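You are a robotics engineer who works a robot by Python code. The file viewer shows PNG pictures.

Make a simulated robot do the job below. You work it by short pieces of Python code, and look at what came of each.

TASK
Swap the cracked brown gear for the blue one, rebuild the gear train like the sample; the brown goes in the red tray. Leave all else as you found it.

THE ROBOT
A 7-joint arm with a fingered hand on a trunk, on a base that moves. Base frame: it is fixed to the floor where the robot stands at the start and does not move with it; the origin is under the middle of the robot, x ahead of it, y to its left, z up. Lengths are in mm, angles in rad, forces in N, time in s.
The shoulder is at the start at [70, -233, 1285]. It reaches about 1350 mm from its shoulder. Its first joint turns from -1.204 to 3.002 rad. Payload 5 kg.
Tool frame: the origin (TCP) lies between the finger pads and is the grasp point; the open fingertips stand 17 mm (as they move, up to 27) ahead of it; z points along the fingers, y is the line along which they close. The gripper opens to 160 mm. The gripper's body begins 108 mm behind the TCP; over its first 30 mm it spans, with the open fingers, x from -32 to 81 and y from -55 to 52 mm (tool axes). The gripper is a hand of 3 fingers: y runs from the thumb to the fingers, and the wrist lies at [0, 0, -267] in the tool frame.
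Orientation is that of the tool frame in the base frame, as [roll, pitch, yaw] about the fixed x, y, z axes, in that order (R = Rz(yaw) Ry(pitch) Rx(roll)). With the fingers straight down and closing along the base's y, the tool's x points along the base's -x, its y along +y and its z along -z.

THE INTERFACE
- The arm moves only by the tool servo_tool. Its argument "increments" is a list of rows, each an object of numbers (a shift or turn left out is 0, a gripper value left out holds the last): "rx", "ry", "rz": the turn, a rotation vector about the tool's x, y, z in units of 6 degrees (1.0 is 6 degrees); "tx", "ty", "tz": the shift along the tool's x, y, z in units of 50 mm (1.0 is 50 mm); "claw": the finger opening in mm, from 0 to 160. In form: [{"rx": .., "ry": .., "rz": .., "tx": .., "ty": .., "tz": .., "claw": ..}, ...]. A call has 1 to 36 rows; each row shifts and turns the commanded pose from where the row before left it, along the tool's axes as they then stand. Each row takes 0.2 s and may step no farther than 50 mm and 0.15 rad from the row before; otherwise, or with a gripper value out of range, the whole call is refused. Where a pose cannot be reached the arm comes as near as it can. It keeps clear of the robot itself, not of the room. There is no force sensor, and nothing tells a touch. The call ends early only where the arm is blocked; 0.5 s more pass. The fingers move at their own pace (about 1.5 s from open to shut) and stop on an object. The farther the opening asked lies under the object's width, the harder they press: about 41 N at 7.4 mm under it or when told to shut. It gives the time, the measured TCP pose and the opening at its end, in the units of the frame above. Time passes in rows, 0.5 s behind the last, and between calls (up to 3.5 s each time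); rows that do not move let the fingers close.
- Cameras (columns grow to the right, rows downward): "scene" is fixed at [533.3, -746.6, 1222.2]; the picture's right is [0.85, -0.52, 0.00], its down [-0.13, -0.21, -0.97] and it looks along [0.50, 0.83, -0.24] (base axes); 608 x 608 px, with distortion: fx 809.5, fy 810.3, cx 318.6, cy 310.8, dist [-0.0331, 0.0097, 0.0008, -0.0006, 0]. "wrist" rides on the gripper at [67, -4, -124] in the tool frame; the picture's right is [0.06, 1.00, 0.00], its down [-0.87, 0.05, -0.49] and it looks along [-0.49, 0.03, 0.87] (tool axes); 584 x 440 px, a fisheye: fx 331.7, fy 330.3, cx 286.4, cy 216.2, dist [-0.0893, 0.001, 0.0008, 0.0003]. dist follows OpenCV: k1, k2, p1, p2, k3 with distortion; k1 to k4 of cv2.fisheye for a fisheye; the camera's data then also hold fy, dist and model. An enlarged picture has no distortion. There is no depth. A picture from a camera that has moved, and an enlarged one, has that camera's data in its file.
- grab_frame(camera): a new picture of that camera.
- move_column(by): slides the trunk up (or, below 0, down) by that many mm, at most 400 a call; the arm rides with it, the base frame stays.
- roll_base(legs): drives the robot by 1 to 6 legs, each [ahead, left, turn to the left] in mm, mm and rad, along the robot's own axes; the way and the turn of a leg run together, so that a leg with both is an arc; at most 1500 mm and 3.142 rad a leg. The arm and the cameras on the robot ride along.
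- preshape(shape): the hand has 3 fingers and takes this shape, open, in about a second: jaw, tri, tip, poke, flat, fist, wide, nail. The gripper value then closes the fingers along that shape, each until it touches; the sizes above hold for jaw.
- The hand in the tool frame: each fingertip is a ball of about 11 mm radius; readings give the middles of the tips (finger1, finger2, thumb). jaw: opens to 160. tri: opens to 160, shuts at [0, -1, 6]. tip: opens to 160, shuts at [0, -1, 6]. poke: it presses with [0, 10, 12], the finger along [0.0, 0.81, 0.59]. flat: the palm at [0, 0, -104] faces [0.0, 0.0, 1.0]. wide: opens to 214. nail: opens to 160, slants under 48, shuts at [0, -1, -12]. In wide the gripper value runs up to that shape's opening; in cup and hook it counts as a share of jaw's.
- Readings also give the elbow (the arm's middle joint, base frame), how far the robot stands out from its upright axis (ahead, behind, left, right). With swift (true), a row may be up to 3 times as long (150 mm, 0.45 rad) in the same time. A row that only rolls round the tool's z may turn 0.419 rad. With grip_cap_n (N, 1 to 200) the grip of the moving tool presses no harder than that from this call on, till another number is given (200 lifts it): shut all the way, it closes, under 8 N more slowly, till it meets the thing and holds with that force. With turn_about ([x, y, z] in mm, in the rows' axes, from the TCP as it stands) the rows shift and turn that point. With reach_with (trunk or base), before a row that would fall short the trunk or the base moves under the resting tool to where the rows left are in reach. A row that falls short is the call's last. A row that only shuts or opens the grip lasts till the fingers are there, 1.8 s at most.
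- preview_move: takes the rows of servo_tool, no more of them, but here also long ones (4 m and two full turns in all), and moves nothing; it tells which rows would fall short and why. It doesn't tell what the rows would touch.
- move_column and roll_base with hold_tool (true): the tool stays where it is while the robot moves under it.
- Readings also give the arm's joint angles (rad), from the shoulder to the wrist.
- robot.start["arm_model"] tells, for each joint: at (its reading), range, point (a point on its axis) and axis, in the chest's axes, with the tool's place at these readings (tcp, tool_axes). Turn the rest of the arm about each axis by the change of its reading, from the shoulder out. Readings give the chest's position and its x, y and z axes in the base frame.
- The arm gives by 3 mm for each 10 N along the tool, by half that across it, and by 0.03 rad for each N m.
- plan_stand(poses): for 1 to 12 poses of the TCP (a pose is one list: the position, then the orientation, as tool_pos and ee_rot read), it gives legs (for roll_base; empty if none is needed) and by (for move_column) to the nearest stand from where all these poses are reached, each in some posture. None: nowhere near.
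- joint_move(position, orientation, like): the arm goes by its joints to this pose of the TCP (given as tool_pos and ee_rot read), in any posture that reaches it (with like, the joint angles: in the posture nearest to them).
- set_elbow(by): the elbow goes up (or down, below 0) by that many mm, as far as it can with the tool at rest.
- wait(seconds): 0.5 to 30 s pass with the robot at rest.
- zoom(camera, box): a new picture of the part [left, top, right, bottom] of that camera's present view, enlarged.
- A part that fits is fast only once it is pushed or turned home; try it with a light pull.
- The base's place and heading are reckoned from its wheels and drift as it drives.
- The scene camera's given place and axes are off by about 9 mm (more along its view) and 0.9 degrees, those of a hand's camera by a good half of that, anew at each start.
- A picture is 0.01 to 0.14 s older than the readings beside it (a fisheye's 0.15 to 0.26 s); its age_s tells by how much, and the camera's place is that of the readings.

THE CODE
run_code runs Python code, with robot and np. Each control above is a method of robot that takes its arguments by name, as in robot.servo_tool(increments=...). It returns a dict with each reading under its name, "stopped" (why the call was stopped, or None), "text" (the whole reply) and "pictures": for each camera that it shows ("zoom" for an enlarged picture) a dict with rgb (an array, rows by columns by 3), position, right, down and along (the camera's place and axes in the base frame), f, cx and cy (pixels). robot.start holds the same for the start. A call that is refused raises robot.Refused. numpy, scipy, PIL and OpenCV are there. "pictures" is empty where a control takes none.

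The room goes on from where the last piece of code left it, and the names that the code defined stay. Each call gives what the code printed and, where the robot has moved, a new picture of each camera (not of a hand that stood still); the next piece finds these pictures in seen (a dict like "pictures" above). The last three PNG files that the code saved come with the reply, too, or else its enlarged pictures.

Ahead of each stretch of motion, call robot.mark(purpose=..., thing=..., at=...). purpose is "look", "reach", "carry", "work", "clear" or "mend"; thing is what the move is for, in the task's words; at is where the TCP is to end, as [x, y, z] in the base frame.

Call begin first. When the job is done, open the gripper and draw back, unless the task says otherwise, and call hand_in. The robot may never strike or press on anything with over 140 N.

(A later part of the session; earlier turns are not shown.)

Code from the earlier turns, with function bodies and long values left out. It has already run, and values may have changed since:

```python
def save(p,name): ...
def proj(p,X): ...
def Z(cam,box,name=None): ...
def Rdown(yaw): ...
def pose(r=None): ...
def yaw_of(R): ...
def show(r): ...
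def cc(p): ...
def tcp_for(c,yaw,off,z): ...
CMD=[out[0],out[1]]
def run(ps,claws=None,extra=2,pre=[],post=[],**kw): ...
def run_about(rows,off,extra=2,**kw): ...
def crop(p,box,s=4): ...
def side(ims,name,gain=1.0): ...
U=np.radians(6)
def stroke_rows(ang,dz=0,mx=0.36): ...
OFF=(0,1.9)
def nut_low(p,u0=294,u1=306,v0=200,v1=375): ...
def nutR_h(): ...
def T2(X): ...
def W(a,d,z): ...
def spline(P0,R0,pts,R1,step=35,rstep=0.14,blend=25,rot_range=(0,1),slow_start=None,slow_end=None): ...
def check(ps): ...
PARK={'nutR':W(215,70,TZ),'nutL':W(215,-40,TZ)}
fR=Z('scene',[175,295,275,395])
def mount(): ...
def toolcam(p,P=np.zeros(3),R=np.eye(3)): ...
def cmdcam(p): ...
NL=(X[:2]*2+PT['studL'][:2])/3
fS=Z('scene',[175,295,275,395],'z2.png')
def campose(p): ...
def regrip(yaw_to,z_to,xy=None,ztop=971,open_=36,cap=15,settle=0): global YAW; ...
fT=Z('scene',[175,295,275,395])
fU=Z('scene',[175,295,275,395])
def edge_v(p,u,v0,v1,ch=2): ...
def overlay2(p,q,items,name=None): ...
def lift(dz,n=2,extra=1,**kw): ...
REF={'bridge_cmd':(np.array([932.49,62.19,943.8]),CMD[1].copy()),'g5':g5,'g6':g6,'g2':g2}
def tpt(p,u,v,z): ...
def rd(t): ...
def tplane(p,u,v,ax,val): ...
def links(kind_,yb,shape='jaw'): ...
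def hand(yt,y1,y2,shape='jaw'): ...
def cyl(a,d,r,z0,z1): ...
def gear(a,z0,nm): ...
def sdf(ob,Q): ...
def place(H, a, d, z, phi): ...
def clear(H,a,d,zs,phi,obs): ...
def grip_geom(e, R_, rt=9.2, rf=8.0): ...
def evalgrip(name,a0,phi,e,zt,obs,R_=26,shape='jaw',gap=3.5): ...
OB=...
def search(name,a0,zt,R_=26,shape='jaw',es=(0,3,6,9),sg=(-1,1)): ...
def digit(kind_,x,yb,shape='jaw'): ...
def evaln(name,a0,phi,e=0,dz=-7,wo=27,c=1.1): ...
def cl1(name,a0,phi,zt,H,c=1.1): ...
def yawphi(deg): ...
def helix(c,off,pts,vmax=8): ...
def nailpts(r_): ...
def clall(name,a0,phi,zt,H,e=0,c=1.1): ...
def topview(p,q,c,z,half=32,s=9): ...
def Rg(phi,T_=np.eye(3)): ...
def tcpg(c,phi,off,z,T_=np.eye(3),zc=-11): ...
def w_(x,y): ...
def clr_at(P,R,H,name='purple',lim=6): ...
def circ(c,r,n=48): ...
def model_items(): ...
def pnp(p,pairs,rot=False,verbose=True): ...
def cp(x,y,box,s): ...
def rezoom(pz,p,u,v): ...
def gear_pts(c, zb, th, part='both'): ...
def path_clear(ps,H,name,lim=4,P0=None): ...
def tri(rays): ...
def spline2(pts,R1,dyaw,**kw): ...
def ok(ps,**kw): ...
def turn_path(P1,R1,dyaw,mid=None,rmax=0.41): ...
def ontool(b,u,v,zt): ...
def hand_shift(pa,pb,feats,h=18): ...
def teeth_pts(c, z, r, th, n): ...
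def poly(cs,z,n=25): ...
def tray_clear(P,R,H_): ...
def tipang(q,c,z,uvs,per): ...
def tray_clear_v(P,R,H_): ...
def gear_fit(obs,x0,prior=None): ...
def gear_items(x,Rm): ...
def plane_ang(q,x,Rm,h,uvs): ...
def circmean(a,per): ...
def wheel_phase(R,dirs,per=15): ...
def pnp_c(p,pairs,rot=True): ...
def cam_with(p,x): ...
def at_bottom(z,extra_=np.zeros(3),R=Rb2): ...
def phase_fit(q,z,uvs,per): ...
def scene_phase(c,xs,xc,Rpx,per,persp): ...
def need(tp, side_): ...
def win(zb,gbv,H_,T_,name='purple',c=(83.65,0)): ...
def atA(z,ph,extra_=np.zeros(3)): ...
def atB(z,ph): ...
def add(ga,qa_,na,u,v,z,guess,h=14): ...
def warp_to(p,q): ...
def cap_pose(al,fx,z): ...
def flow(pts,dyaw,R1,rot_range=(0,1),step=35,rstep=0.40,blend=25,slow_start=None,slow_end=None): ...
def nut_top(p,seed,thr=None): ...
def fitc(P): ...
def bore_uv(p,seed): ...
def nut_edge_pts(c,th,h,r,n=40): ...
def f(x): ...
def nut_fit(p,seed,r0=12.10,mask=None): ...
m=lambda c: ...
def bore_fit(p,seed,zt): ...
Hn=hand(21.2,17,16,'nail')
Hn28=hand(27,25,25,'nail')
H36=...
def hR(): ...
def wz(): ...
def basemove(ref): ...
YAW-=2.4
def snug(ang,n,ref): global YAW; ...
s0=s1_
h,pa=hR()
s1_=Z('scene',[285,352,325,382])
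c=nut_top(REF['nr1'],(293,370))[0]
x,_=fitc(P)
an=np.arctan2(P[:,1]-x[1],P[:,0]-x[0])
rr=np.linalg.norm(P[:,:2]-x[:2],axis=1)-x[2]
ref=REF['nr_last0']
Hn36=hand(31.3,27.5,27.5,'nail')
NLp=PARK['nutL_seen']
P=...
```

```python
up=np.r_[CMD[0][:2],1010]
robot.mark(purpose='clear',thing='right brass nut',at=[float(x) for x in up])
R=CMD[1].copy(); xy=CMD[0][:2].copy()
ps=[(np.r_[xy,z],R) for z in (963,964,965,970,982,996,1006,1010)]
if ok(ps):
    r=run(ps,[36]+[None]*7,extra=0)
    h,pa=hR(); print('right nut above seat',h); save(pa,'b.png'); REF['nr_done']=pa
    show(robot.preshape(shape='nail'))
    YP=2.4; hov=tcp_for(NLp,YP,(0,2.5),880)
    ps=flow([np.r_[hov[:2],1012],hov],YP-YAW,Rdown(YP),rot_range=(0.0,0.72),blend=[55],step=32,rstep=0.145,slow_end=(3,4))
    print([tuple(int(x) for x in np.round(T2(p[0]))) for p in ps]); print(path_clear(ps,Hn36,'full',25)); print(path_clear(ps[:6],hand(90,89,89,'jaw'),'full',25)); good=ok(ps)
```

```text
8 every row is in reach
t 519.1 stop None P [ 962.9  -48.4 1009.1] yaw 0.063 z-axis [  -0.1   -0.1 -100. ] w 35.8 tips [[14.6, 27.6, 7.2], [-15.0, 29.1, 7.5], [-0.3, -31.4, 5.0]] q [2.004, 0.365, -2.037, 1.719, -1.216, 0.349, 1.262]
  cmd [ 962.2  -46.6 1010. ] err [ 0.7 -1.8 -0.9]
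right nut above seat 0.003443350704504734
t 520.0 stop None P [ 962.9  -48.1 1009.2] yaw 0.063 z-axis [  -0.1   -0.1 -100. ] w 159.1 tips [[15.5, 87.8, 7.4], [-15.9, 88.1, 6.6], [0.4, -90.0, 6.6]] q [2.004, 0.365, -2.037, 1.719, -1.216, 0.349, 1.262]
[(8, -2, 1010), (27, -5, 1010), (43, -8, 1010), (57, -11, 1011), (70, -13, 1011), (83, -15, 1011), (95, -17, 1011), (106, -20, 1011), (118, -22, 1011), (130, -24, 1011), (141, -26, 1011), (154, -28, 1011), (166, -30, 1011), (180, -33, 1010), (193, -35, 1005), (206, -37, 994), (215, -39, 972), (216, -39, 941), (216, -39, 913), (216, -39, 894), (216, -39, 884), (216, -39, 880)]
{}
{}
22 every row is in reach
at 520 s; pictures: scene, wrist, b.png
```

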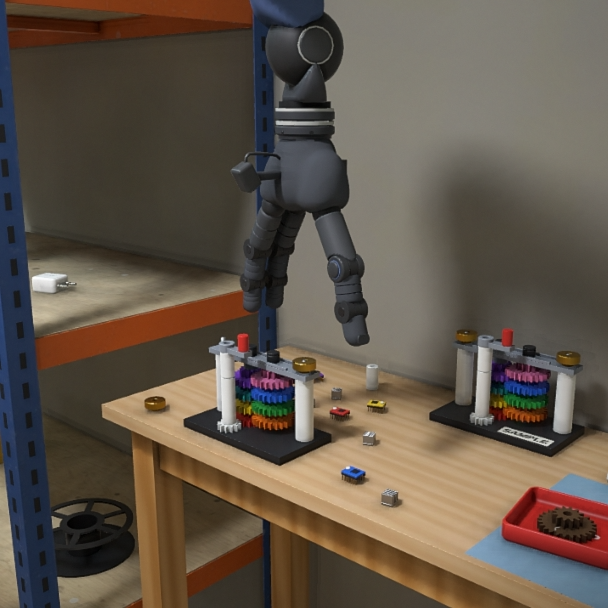

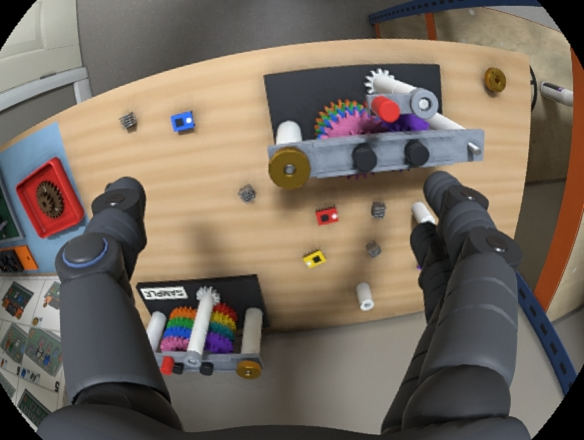

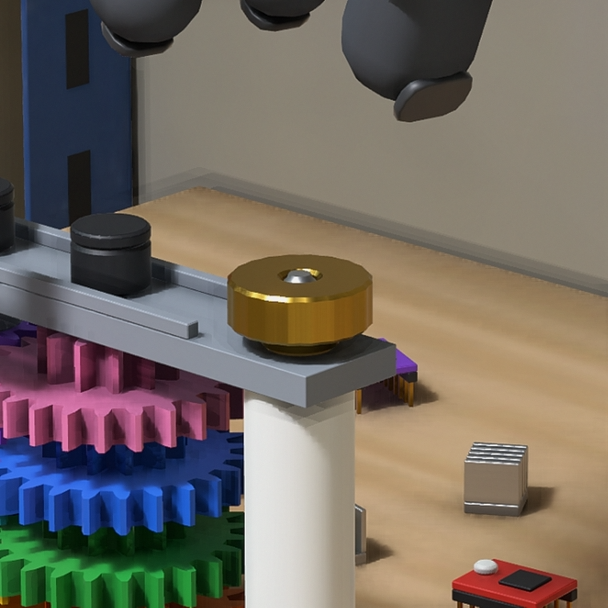

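```python
if good:
    robot.mark(purpose='reach',thing='left brass nut',at=[float(x) for x in np.r_[hov[:2],849.8]])
    run(ps,[36]+[None]*(len(ps)-1)); YAW=YP
    pz=Z('wrist',[231,140,351,260],'a.png'); REF['nl1']=pz
```

```text
t 524.8 stop None P [862.8 151.3 878.6] yaw 2.406 z-axis [  -0.1    0.2 -100. ] w 35.2 tips [[14.9, 29.2, -11.9], [-14.9, 28.8, -12.2], [-0.2, -31.1, -13.1]] q [1.997, -0.026, -2.231, 1.759, -0.845, 0.298, -0.651]
  cmd [864.56 152.34 880.  ] err [-1.76 -1.04 -1.4 ]
at 525 s; pictures: scene, wrist, a.png
```

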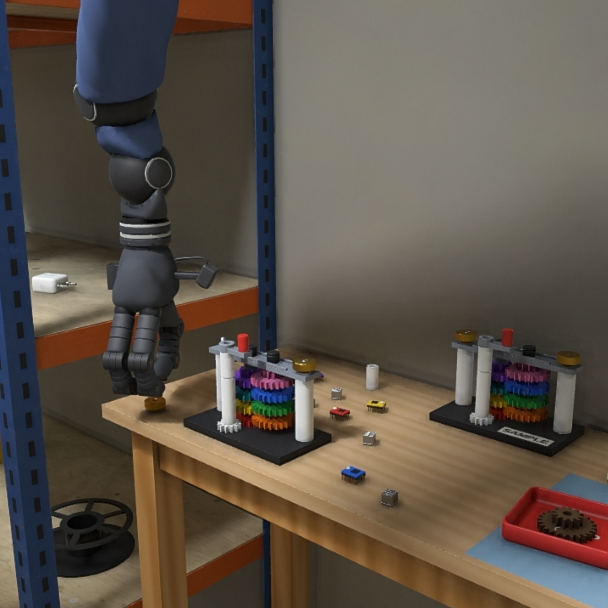

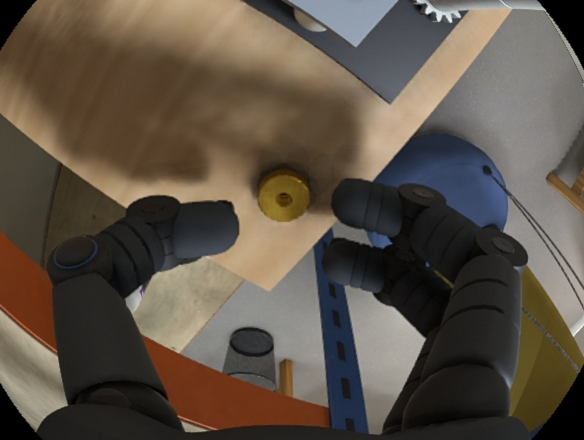

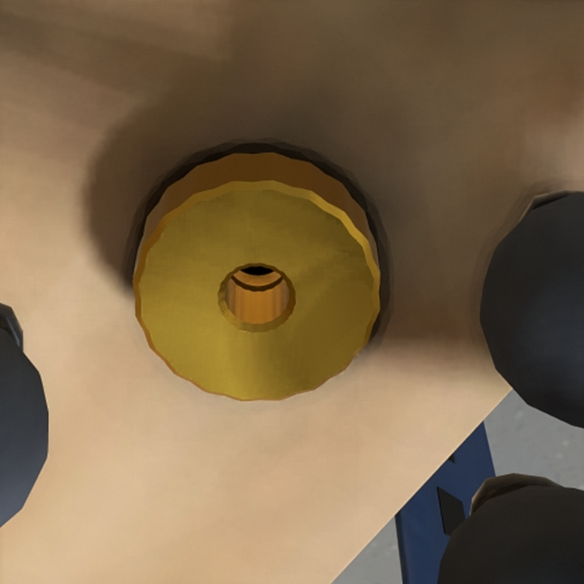

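```python
bp=np.array([(219,297),(296,297),(257,262),(257,332),(230,272),(285,273),(229,321),(285,322)],float)
for zt in (13.5,14.8,16):
    P=np.array([ontool(pz,u,v,zt) for u,v in bp]); print(zt,np.round(fitc(P)[0],2))
nc=fitc(np.array([ontool(pz,u,v,14.8) for u,v in bp]))[0]
e1,e2=ontool(pz,510,392,28.5),ontool(pz,331,584,28.5); print(e1,e2)
d=(e2-e1)[:2]; d/=np.linalg.norm(d); nrm=np.array([-d[1],d[0]]); 
if nrm@(nc[:2]-e1[:2])<0: nrm=-nrm
sh=nc[:2]-np.array([0,2.0])
print('nut to edge',nrm@(nc[:2]-e1[:2]),[ (p,round(float(nrm@(np.array(p)+sh-e1[:2])),1)) for p in ((15,29),(21,29),(21,21),(-15,29))])
```

```text
13.5 [ 1.41 -0.89  4.02]
14.8 [ 0.75 -0.86  4.05]
16 [ 0.15 -0.84  4.09]
[-16.54  29.9   28.5 ] [-46.14  11.3   28.5 ]
nut to edge 35.250924202099554 [((15, 29), 20.4), ((21, 29), 23.6), ((21, 21), 30.3), ((-15, 29), 4.4)]
at 525 s; pictures: none, as the robot has not moved
```

```python
NC=CMD[0]+CMD[1]@np.array([0.6,-0.86,0])
g=tcp_for(NC,YP,(0.3,1.8),849.6); print(g)
ps=spline(CMD[0],CMD[1],[np.r_[g[:2],866],g],CMD[1],step=10,blend=6,slow_end=(2,2.5))
print([round(float(p[0][2]),1) for p in ps])
if ok(ps):
    run(ps,post=[{},{'claw':0}],extra=2,grip_cap_n=7.9)
    pz=Z('wrist',[231,170,351,290],'a.png'); REF['nl2']=pz
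    pa=Z('scene',[120,370,190,440],'b.png')
```

```text
[866.58 154.1  849.6 ]
[873.4, 865.2, 857.0, 851.7, 849.6]
5 every row is in reach
t 527.1 stop None P [865.1 151.8 849. ] yaw 2.406 z-axis [  -0.1    0.2 -100. ] w 15.4 tips [[14.8, 17.0, -11.1], [-14.9, 17.1, -10.6], [0.1, -21.7, -12.0]] q [1.955, -0.038, -2.248, 1.737, -0.836, 0.269, -0.661]
  cmd [866.58 154.1  849.6 ] err [-1.48 -2.3  -0.6 ]
at 527 s; pictures: scene, wrist, a.png, b.png
```

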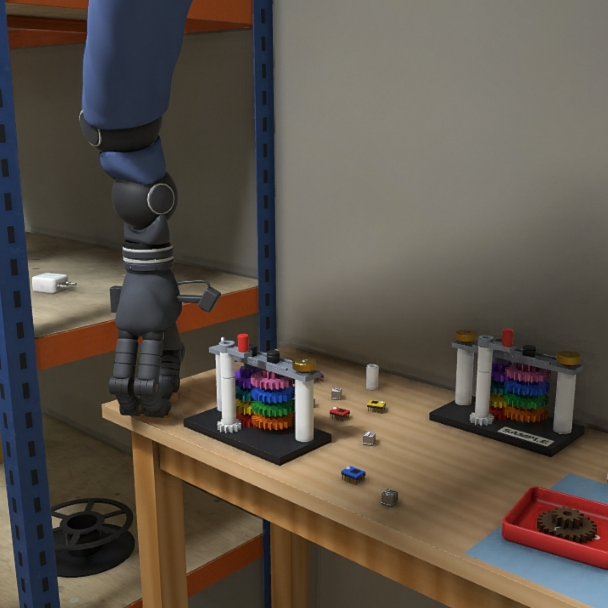

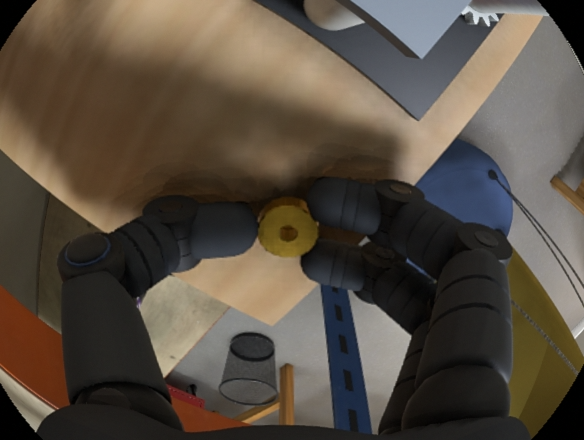

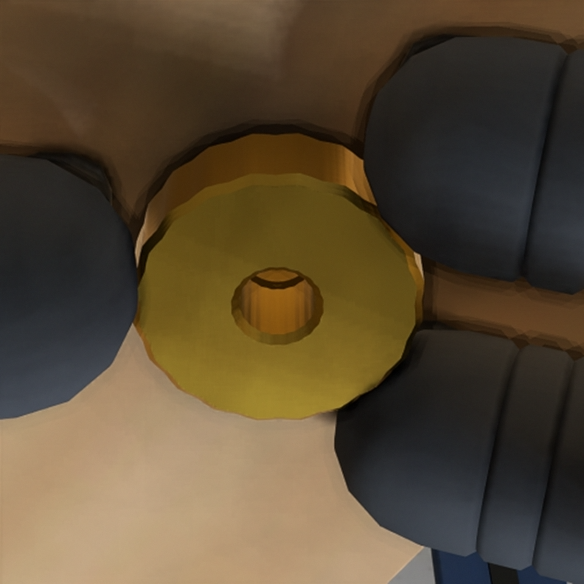

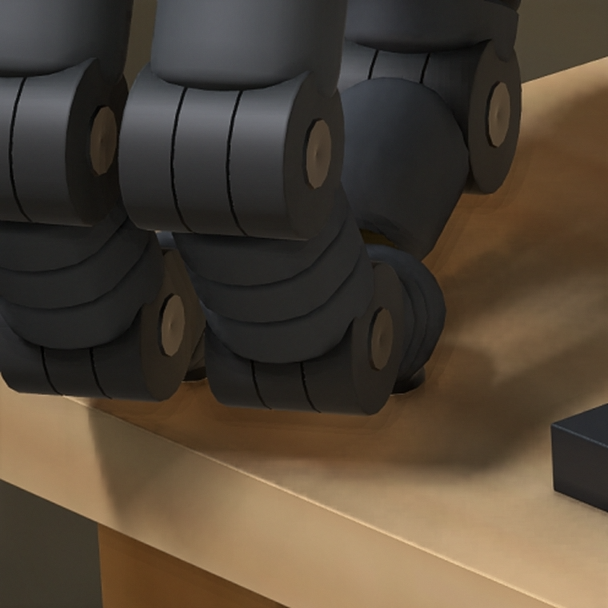

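```python
robot.mark(purpose='carry',thing='left brass nut onto the left stud',at=[float(x) for x in tcp_for(NL,4.44,(0.3,0.8),944)])
run([(CMD[0]+np.array([0,0,d]),CMD[1]) for d in (0.3,0.6,2,6,10)],extra=1,grip_cap_n=9)
pz=Z('wrist',[231,170,351,290],'a.png'); REF['nl3']=pz
```

```text
t 528.5 stop None P [865.2 153.3 858.2] yaw 2.406 z-axis [  -0.1    0.2 -100. ] w 14.5 tips [[14.9, 16.4, -11.8], [-15.2, 16.1, -11.8], [0.5, -21.6, -14.7]] q [1.965, -0.033, -2.239, 1.742, -0.843, 0.278, -0.66]
  cmd [866.58 154.1  859.6 ] err [-1.38 -0.8  -1.4 ]
at 529 s; pictures: scene, wrist, a.png
```

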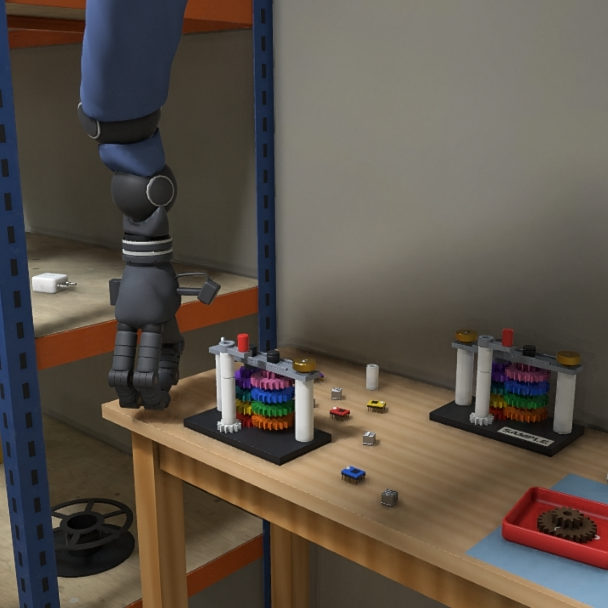

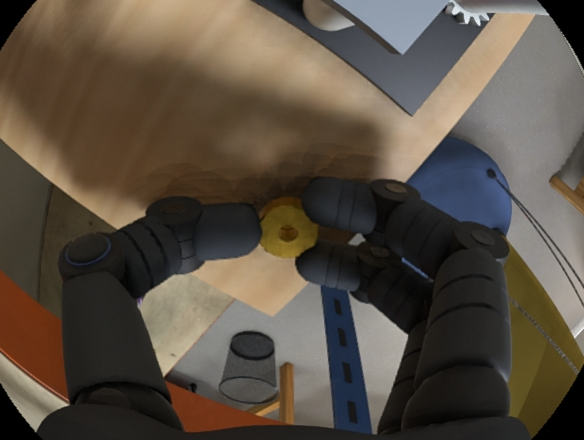

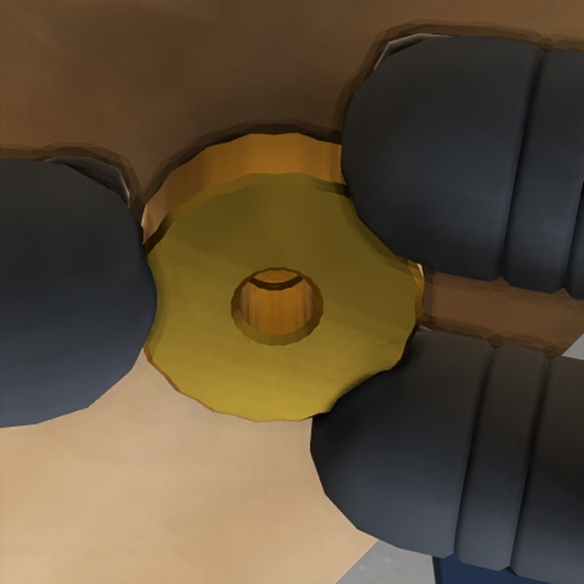

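```python
NO=(0.3,0.9); YS=4.44
hov=tcp_for(NL,YS,NO,990)
ps=flow([np.r_[CMD[0][:2],992],hov],YS-YP,Rdown(YS),rot_range=(0.12,0.97),blend=[45],step=26,rstep=0.14,slow_start=(8,8),slow_end=(2,4))
print([tuple(int(x) for x in np.round(T2(p[0]))) for p in ps]); pc=path_clear(ps,Hn,'full',25); print(pc)
acc=YP;prev=CMD[1];mx=0
for P,R in ps: mx=max(mx,max(T2(P+R@np.array(c))[0] for c in ([95,20,-124],[95,-25,-124],[0,80,-58],[0,-90,-57])))
print('max along',mx)
if ok(ps) and all(v[0]>12 for v in pc.values()) and mx<312:
    run(ps); YAW=YS
    pz=Z('wrist',[221,130,361,270],'a.png'); REF['nl4']=pz
    pa=Z('scene',[175,275,275,375],'b.png'); REF['nl4s']=pa
```

```text
[(218, -37, 867), (218, -37, 879), (218, -37, 898), (218, -37, 912), (218, -37, 924), (218, -37, 935), (218, -37, 945), (217, -37, 955), (216, -36, 964), (212, -34, 973), (207, -32, 981), (200, -29, 986), (192, -26, 989), (182, -21, 991), (172, -17, 991), (161, -12, 991), (147, -6, 990), (136, -1, 990), (132, 0, 990)]
{}
max along 304.8739124480691
19 every row is in reach
t 532.8 stop None P [925.8  82.1 988.8] yaw -1.836 z-axis [  -0.2    0.  -100. ] w 14.1 tips [[14.6, 16.4, -11.8], [-15.2, 16.1, -11.8], [0.6, -21.6, -13.4]] q [2.197, 0.044, -2.339, 1.745, -0.756, 0.499, -2.782]
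  cmd [925.87  82.2  990.  ] err [-0.07 -0.1  -1.2 ]
at 533 s; pictures: scene, wrist, a.png, b.png
```

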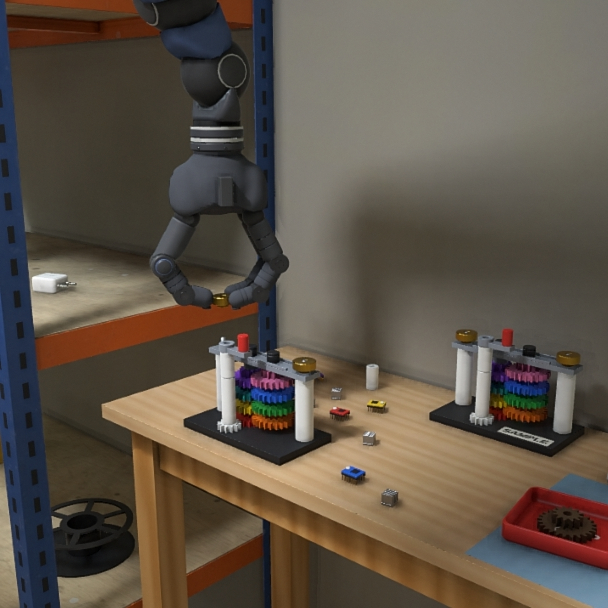

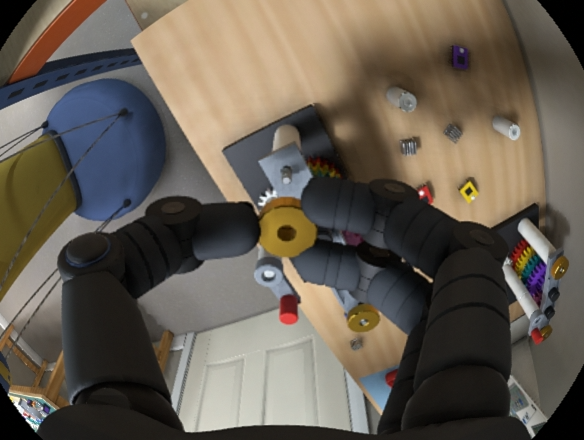

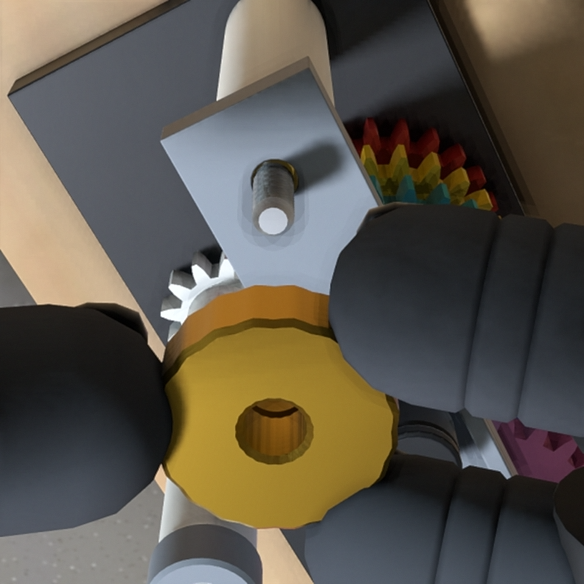

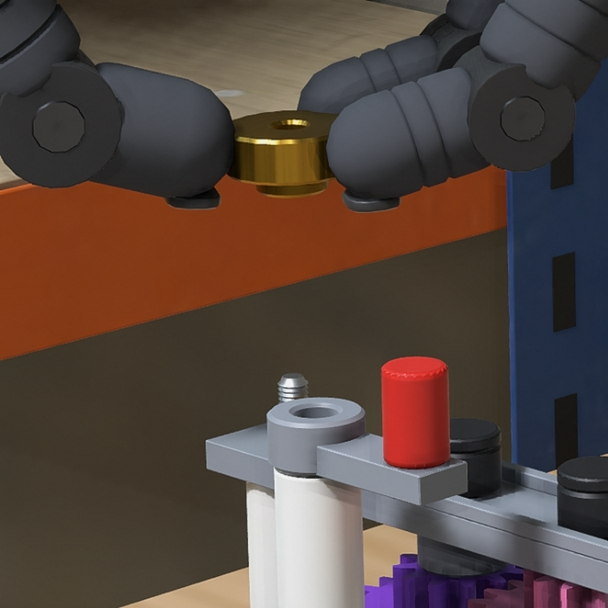

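```python
cs=nut_top(pz,(274,490),thr=105)
print([len(c) for c in cs])
bp=np.array([(235,431),(314,431),(274,398),(274,464),(246,408),(302,408),(246,454),(302,454)],float)
xb=fitc(np.array([ontool(pz,u,v,-14.7) for u,v in bp]))[0]; print('bore',xb)
su=nut_top(pz,(272,220),thr=170)[0].mean(0); print(su)
for zt in (36,37.2,38.5): print(zt,'stud tool',ontool(pz,*su,zt))
print('stud base',ontool(pz,274,177,50.9))
p2=Z('scene',[205,283,240,318],'a.png'); p3=Z('scene',[205,322,240,357],'b.png')
print(proj(cc(p2),np.r_[NL,1004.7]),proj(cc(p3),np.r_[NL,952.8]))
```

```text
[1450, 212]
bore [0.35 0.72 4.06]
[272.5  220.61]
36 stud tool [ 2.    0.16 36.  ]
37.2 stud tool [ 1.48  0.19 37.2 ]
38.5 stud tool [ 0.92  0.22 38.5 ]
stud base [ 2.45  0.27 50.9 ]
[[294.39 204.08]] [[314.01 258.35]]
at 533 s; pictures: a.png, b.png
```

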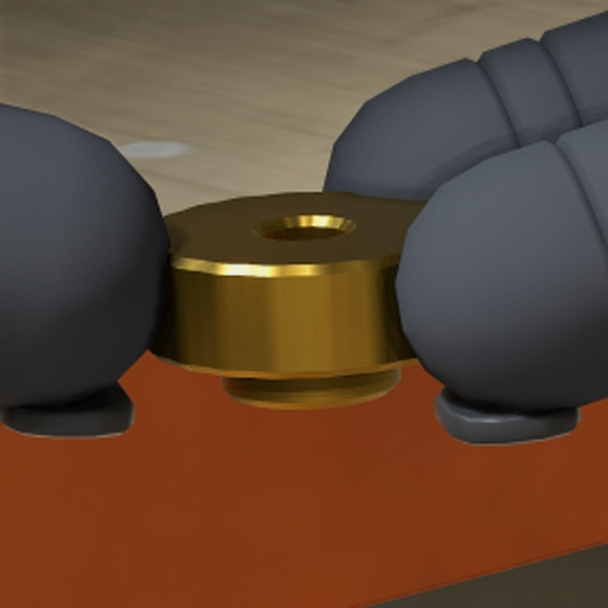

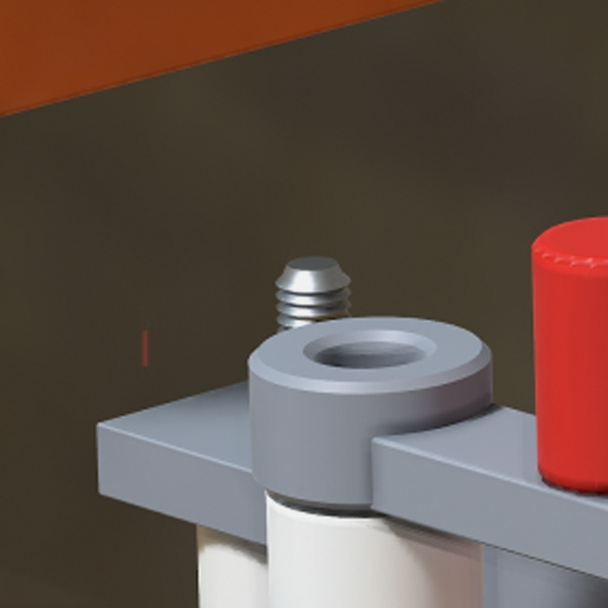

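```python
g=CMD[0]+CMD[1]@np.array([1.5,-0.75,0]); g[2]=944.8; print(g)
ps=spline(CMD[0],CMD[1],[np.r_[g[:2],968],g],CMD[1],step=14,blend=8,slow_end=(10,3))
print([round(float(p[0][2]),1) for p in ps]); print(path_clear(ps,Hn,'full',8))
if ok(ps):
    run(ps)
    pz=Z('wrist',[231,170,351,290],'a.png'); REF['nl5']=pz
    pa=Z('scene',[175,295,275,395],'b.png'); REF['nl5s']=pa
```

```text
[925.55  83.85 944.8 ]
[980.9, 967.7, 957.1, 953.3, 950.5, 947.6, 944.8]
{'studL': (6.5, 144, 6, 944.8), 'rail2': (5.1, 215, 6, 944.8), 'bridge': (7.5, 67, 6, 944.8)}
7 every row is in reach
t 534.7 stop None P [924.4  84.5 942.8] yaw -1.836 z-axis [   0.1   -0.  -100. ] w 14.1 tips [[14.6, 16.4, -11.8], [-15.2, 16.1, -11.8], [0.6, -21.6, -13.4]] q [2.14, 0.03, -2.354, 1.737, -0.74, 0.443, -2.777]
  cmd [925.55  83.85 944.8 ] err [-1.15  0.65 -2.  ]
at 535 s; pictures: scene, wrist, a.png, b.png
```

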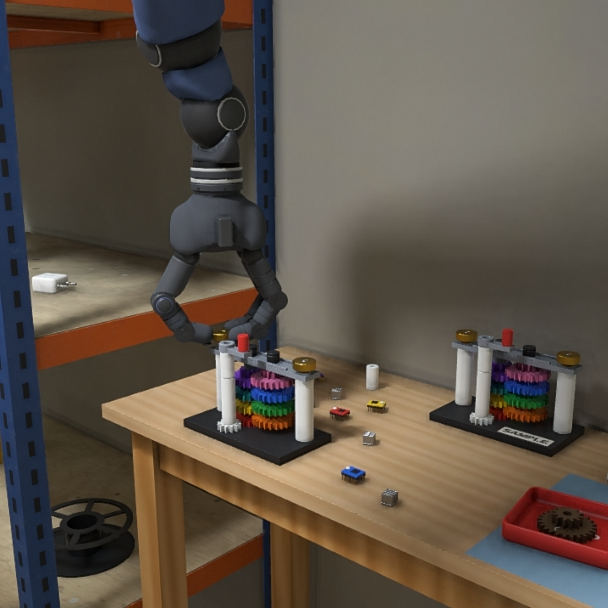

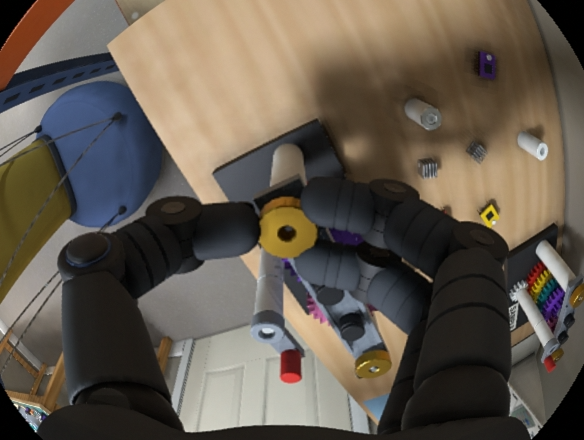

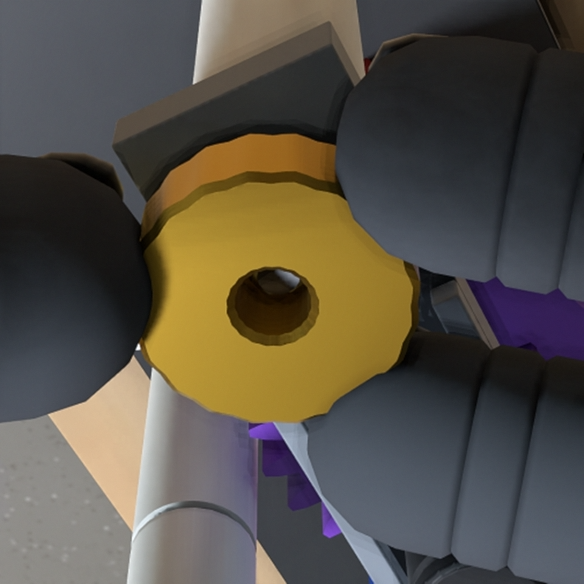

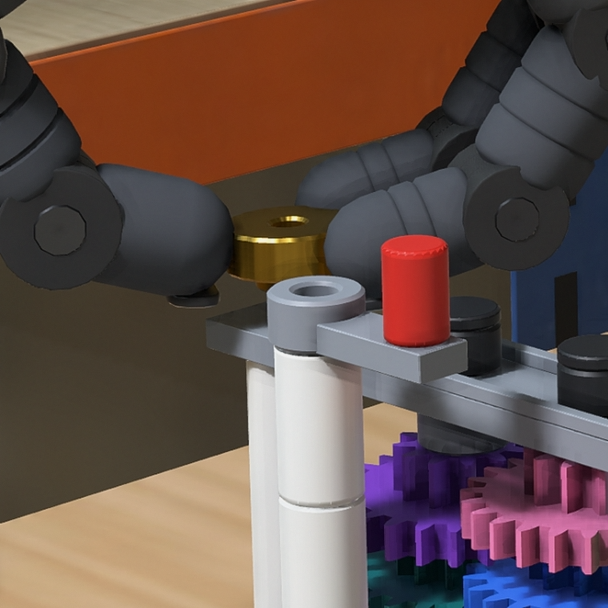

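```python
up=np.r_[CMD[0][:2],984]
robot.mark(purpose='clear',thing='left brass nut',at=[float(x) for x in up])
ps=spline(CMD[0],CMD[1],[up],CMD[1],step=18,slow_start=(6,5))
if ok(ps):
    run(ps,pre=[{'claw':29},{}],extra=0)
    show(robot.preshape(shape='jaw'))
    pa=Z('scene',[175,295,275,395],'b.png'); REF['nl6s']=pa
    ref=pa; lst=[]
    for k,v in list(globals().items()):
        if isinstance(v,dict) and 'rgb' in v and abs(v['f']-ref['f'])<1 and np.allclose(v['along'],ref['along'],atol=2e-3) and np.allclose([v['cx'],v['cy']],[ref['cx'],ref['cy']],atol=1): lst.append(k)
    print(lst)
    pz=Z('wrist',[231,130,351,250],'a.png'); REF['nl6']=pz
```

```text
5 every row is in reach
t 537.3 stop None P [925.5  83.7 983.3] yaw -1.836 z-axis [   0.1    0.2 -100. ] w 28.3 tips [[15.2, 25.1, -11.9], [-14.9, 26.3, -11.1], [-0.3, -26.6, -13.4]] q [2.187, 0.042, -2.335, 1.744, -0.759, 0.489, -2.78]
  cmd [925.55  83.85 984.  ] err [-0.05 -0.15 -0.7 ]
t 538.2 stop None P [925.6  83.5 983.2] yaw -1.836 z-axis [   0.1   -0.  -100. ] w 158.0 tips [[14.9, 84.7, 8.5], [-15.0, 85.6, 7.0], [0.4, -89.4, 6.4]] q [2.187, 0.042, -2.335, 1.742, -0.759, 0.49, -2.78]
['fR', 'fS', 'fT', 'fU', 'pa', 'ref']
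at 538 s; pictures: scene, wrist, b.png, a.png
```

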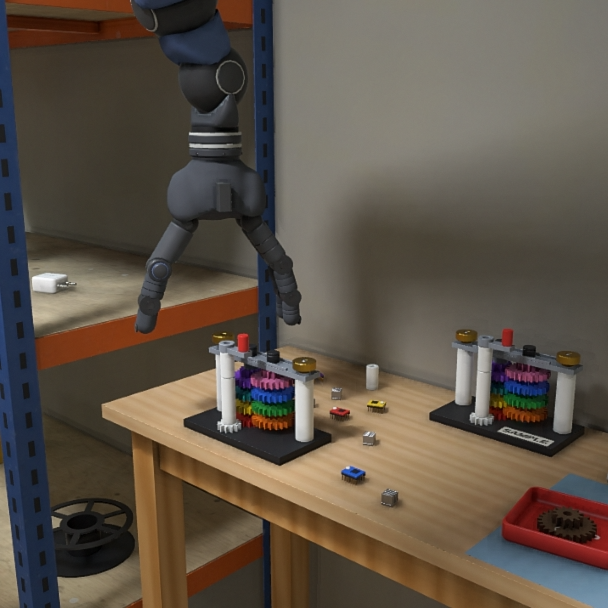

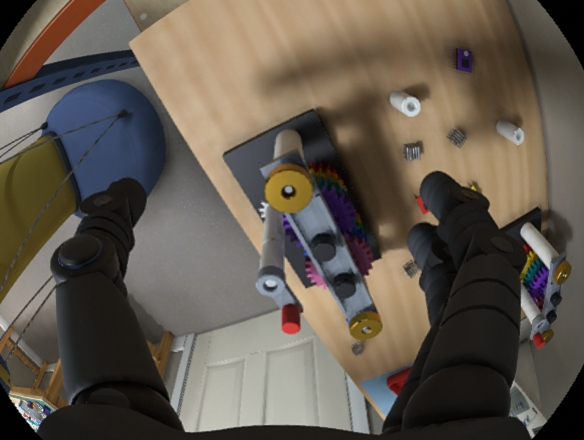

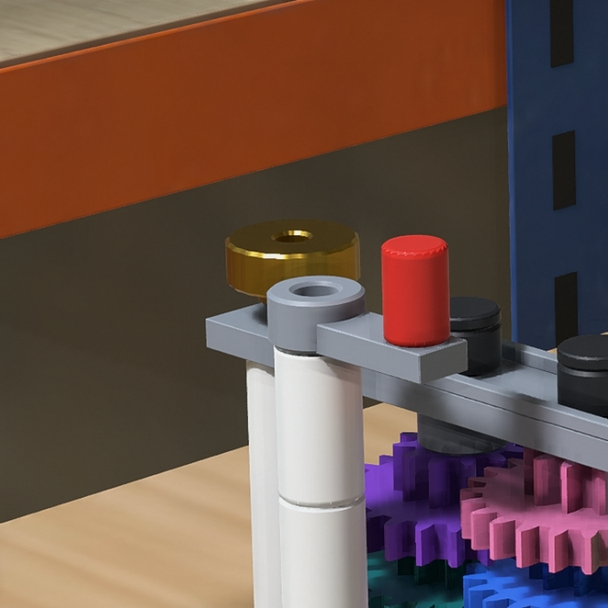

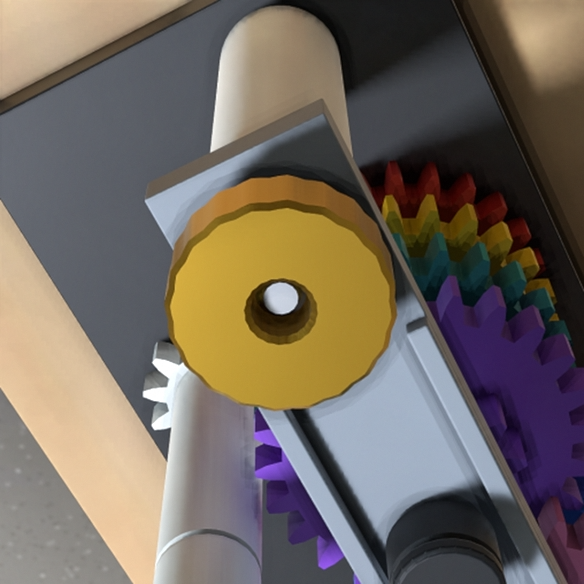

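```python
side([crop(p,(200,190,400,340),2) for p in (fR,fS,fT,fU,pa)],'a.png',1.4)
def lowL(p,u0=246,u1=260):
    return nut_low(p,u0,u1,230,330)
for p in (fR,fS,fT,fU,pa):
    try: print(round(lowL(p),2))
    except Exception as e: print('-')
cs=nut_top(pz,(282,380),thr=120); 
for zt in (26,27): print(zt,fitc(np.array([ontool(pz,u,v,zt) for u,v in cs[0]]))[0],fitc(np.array([ontool(pz,u,v,zt) for u,v in cs[1]]))[0])
c=fitc(np.array([ontool(pz,u,v,26.3) for u,v in cs[1]]))[0]; print(CMD[0]+CMD[1]@np.array([c[0],c[1],0]),NL)
```

```text
314.69
314.68
-
-
294.64
26 [-2.56  2.51 13.82] [-0.25  1.63  4.14]
27 [-3.05  2.55 13.9 ] [-0.72  1.66  4.17]
[927.02  83.03 984.  ] [926.82  82.25]
at 538 s; pictures: a.png
```

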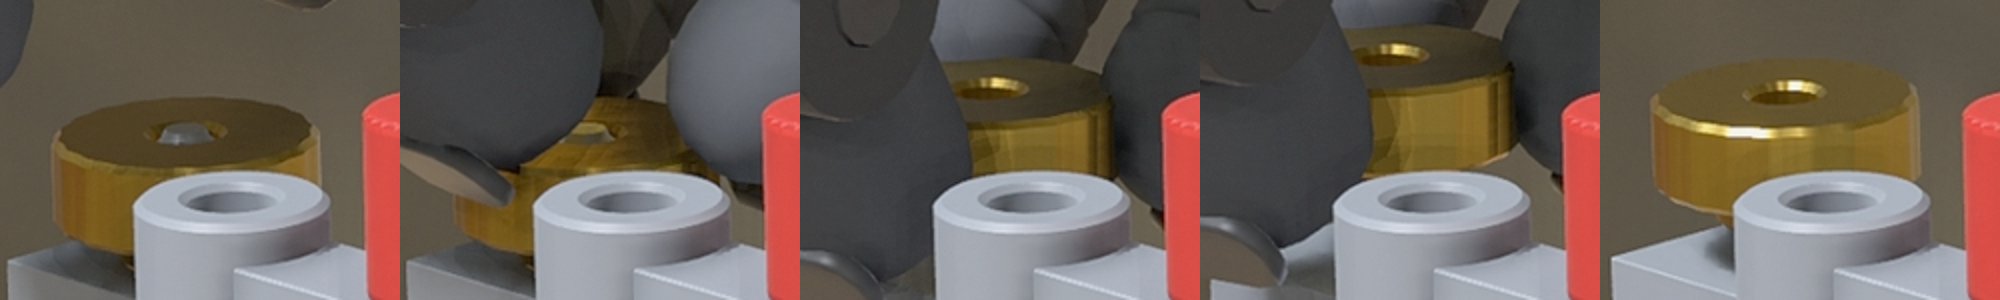

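```python
def hL():
    pa=Z('scene',[175,295,275,395])
    try: return (314.69-lowL(pa))/4.98,pa
    except Exception: return np.nan,pa
NL2=np.array([926.87,82.45])
g=tcp_for(NL2,4.44,OFF,964.9)
zz=[983.5,982.5,981,979,976.5,973.5,970,967,965.3,964.9]
ps=[(np.r_[CMD[0][:2]+(g[:2]-CMD[0][:2])*min(1,(i+1)/7),z],Rdown(4.44)) for i,z in enumerate(zz)]
print(path_clear(ps,H36,'full',10))
if ok(ps):
    robot.mark(purpose='reach',thing='left brass nut, to screw it on',at=[float(x) for x in g])
    r=run(ps,[36]+[None]*(len(ps)-1),post=[{'claw':0}],extra=3,grip_cap_n=35); YAW=4.44
    h,pa=hL(); print('above seat',h)
    if r['stopped'] or not(9<r['width']<13.8) or pose()[0][2]<962.3: print('CHECK')
    else:
        robot.mark(purpose='work',thing='screw on the left brass nut',at=[float(x) for x in tcp_for(NL2,-1.36,OFF,961)])
        r=run_about(stroke_rows(-5.8,-0.9),OFF,extra=0); YAW-=5.8
        h,pa=hL(); print('above seat',h)
    save(pa,'b.png')
```

```text
{'rail2': (5.6, 210, 9, 964.9), 'bridge': (8.0, 210, 9, 964.9)}
10 every row is in reach
t 544.6 stop None P [926.8  83.8 965.8] yaw -1.837 z-axis [   0.3    0.4 -100. ] w 12.2 tips [[15.5, 12.9, 5.2], [-15.1, 14.0, 4.6], [-0.2, -10.1, 0.8]] q [2.164, 0.038, -2.342, 1.738, -0.752, 0.469, -2.78]
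  cmd [925.04  82.96 964.9 ] err [1.76 0.84 0.9 ]
above seat 3.9834677716809996
t 549.0 stop None P [925.2  81.4 966.5] yaw -1.351 z-axis [   0.     0.6 -100. ] w 12.1 tips [[15.5, 12.9, 5.2], [-15.1, 14.0, 4.6], [-0.2, -10.1, 0.8]] q [1.871, 0.206, -1.899, 1.682, -1.271, 0.257, 2.822]
  cmd [925.01  82.05 964.  ] err [ 0.19 -0.65  2.5 ]
above seat 2.9632465428529464
at 549 s; pictures: scene, wrist, b.png
```

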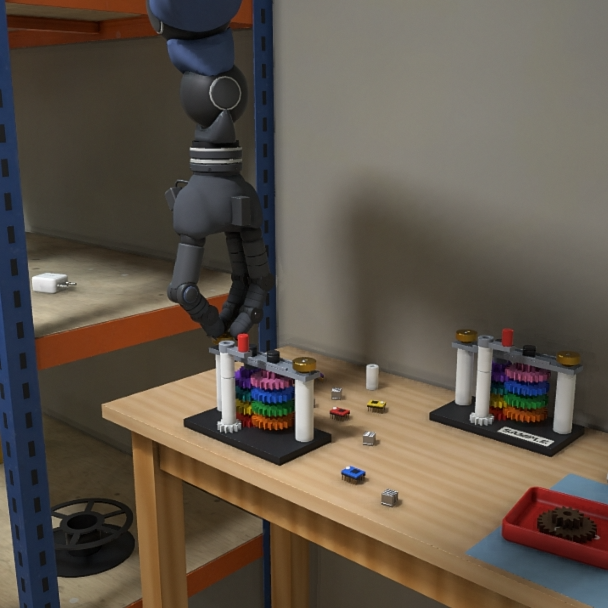

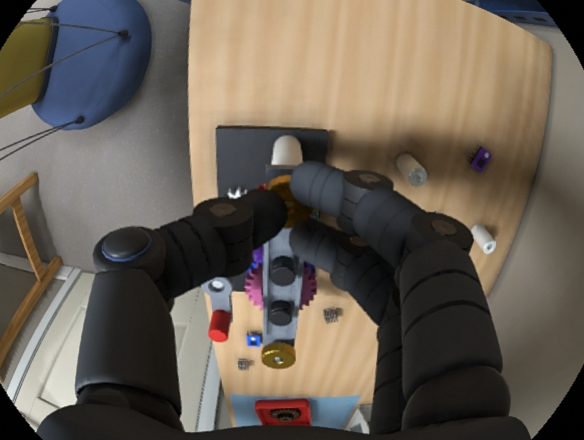

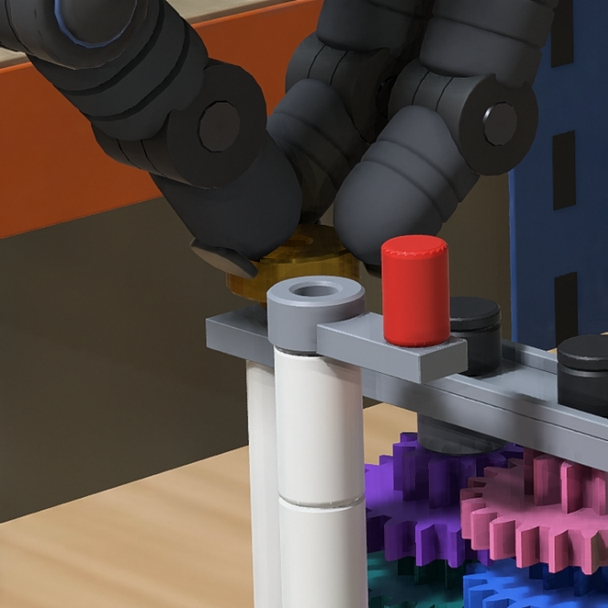

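```python
pc=path_clear([(tcp_for(NL2,y,OFF,972),Rdown(y)) for y in np.linspace(-1.36,4.44,60)],H36,'full',10); print(pc)
hh=3.05
if all(v[0]>1.5 for v in pc.values()):
  for k in range(3):
    r=regrip(4.44,953.1+hh+7.8,ztop=973,cap=35,settle=3)
    if r['stopped'] or not(9<r['width']<13.8) or pose()[0][2]<962.3: print('CHECK'); break
    r=run_about(stroke_rows(-5.8,-0.9),OFF,extra=0); YAW-=5.8
    h,pa=hL(); hh-=0.92; print('above seat',h,'expected',hh,'lag %.4f'%((yaw_of(pose()[1])-YAW+np.pi)%(2*np.pi)-np.pi))
    if r['stopped'] or not abs(h-hh)<0.4: break
save(pa,'b.png')
```

```text
{'hub': (8.0, 1, 10, 972.0), 'capA': (4.2, 143, 43, 972.0)}
t 556.2 stop None P [924.8  81.9 966.6] yaw -1.836 z-axis [  -0.3    0.6 -100. ] w 11.9 tips [[15.3, 13.0, 4.7], [-15.1, 14.0, 4.6], [0.5, -9.2, 1.3]] q [2.201, 0.003, -2.407, 1.744, -0.66, 0.497, -2.744]
  cmd [925.04  82.96 963.95] err [-0.24 -1.06  2.65]
t 560.8 stop None P [924.8  80.9 966. ] yaw -1.350 z-axis [  -0.4    0.  -100. ] w 11.4 tips [[15.3, 13.0, 4.7], [-15.1, 14.0, 4.6], [0.5, -9.2, 1.3]] q [1.878, 0.199, -1.918, 1.679, -1.257, 0.269, 2.82]
  cmd [925.01  82.05 963.05] err [-0.21 -1.15  2.95]
above seat 2.1655857375694847 expected 2.13 lag 0.0104
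t 567.9 stop None P [925.5  80.5 964.9] yaw -1.837 z-axis [  -0.5    0.2 -100. ] w 11.6 tips [[15.5, 14.0, 5.2], [-14.3, 12.1, 5.5], [0.5, -9.2, 1.3]] q [2.201, 0.003, -2.407, 1.745, -0.663, 0.496, -2.745]
  cmd [925.04  82.96 963.03] err [ 0.46 -2.46  1.87]
t 572.5 stop None P [924.7  80.9 964.5] yaw -1.354 z-axis [  -0.1   -0.2 -100. ] w 11.7 tips [[15.5, 14.0, 5.2], [-14.3, 12.1, 5.5], [0.5, -9.2, 1.3]] q [1.883, 0.197, -1.922, 1.682, -1.257, 0.267, 2.827]
  cmd [925.01  82.05 962.13] err [-0.31 -1.15  2.37]
above seat 1.30207399924458 expected 1.21 lag 0.0064
t 579.6 stop None P [925.6  81.5 963.3] yaw -1.829 z-axis [  -0.4    0.2 -100. ] w 12.2 tips [[15.0, 15.3, 5.0], [-14.3, 12.1, 5.5], [-0.3, -10.2, 1.1]] q [2.197, 0.002, -2.409, 1.744, -0.665, 0.496, -2.752]
  cmd [925.04  82.96 962.11] err [ 0.56 -1.46  1.19]
t 584.1 stop None P [924.1  81.3 963.7] yaw -1.349 z-axis [  -0.3   -0.5 -100. ] w 12.1 tips [[15.0, 15.3, 5.0], [-14.3, 12.1, 5.5], [-0.3, -10.2, 1.1]] q [1.878, 0.197, -1.923, 1.679, -1.257, 0.265, 2.82]
  cmd [925.01  82.05 961.21] err [-0.91 -0.75  2.49]
above seat 0.3181255165755997 expected 0.2899999999999999 lag 0.0114
at 584 s; pictures: scene, wrist, b.png
```

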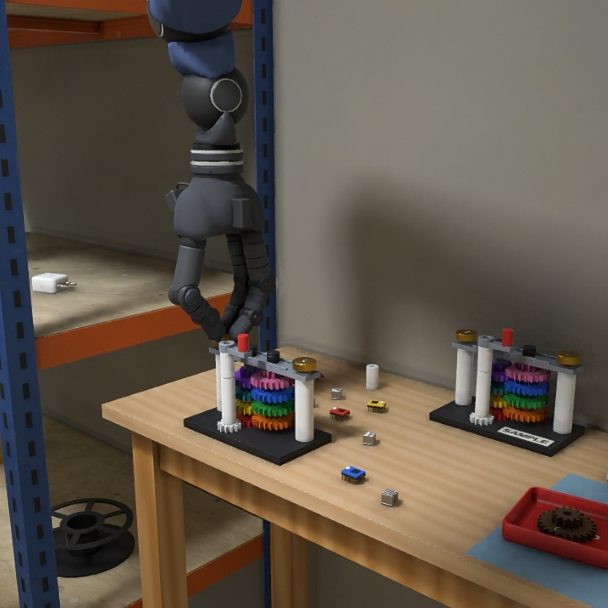

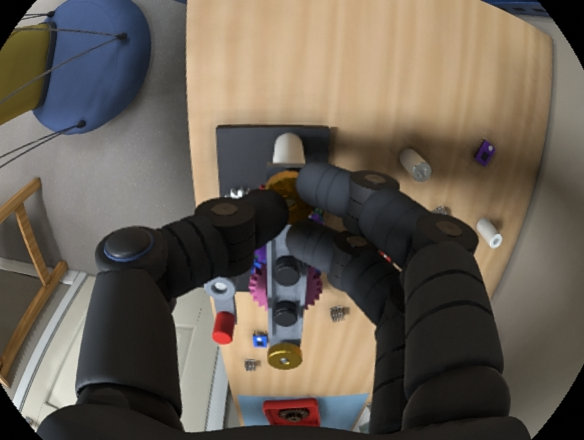

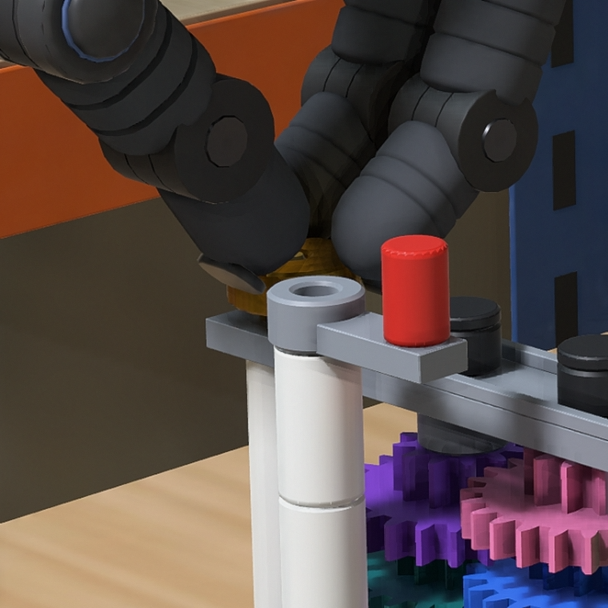

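```python
REF['scene_before_tightL']=robot.grab_frame(camera='scene')['pictures']['scene']
r=regrip(4.44,953.1+0.3+7.9,ztop=973,cap=35,settle=3)
if r['stopped'] or not(9<r['width']<13.8) or pose()[0][2]<962.3: print('CHECK')
else:
    w0=wz()
    a=[0.06,0.14,0.25,0.34,0.34,0.32,0.28,0.25,0.22,0.2,0.18,0.16,0.15,0.14,0.13,0.12,0.08,0.04]; print(sum(a))
    rows=[dict(rz=float(x/U)) for x in a]; rows[0]['tz']=0.15/50; rows[1]['tz']=0.15/50
    r=run_about(rows,OFF,extra=1); YAW-=sum(a)
    h,pa=hL(); w1=wz(); print('above seat',h,'lag %.4f'%((yaw_of(pose()[1])-YAW+np.pi)%(2*np.pi)-np.pi),basemove(REF['scene_before_tightL']))
    side([w0['rgb'],w1['rgb']],'a.png',1.6); save(pa,'b.png'); WS=[w0,w1]
```

```text
t 591.4 stop None P [925.2  82.1 963.5] yaw -1.833 z-axis [   0.3    0.4 -100. ] w 12.0 tips [[14.8, 14.1, 5.1], [-15.1, 13.1, 5.5], [0.1, -9.5, 0.8]] q [2.197, 0.002, -2.407, 1.747, -0.665, 0.487, -2.745]
  cmd [925.04  82.96 961.3 ] err [ 0.16 -0.86  2.2 ]
3.4
t 595.3 stop None P [929.   81.2 962.9] yaw 1.062 z-axis [   0.4    0.1 -100. ] w 10.8 tips [[14.8, 14.1, 5.1], [-15.1, 13.1, 5.5], [0.1, -9.5, 0.8]] q [1.897, 0.194, -1.95, 1.681, -1.223, 0.276, 0.417]
  cmd [928.51  81.49 961.  ] err [ 0.49 -0.29  1.9 ]
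above seat -0.23403036093069077 lag 0.0216 [[0.0, 0.01], [0.0, 0.03], [0.06, 0.04]]
at 595 s; pictures: scene, wrist, a.png, b.png
```

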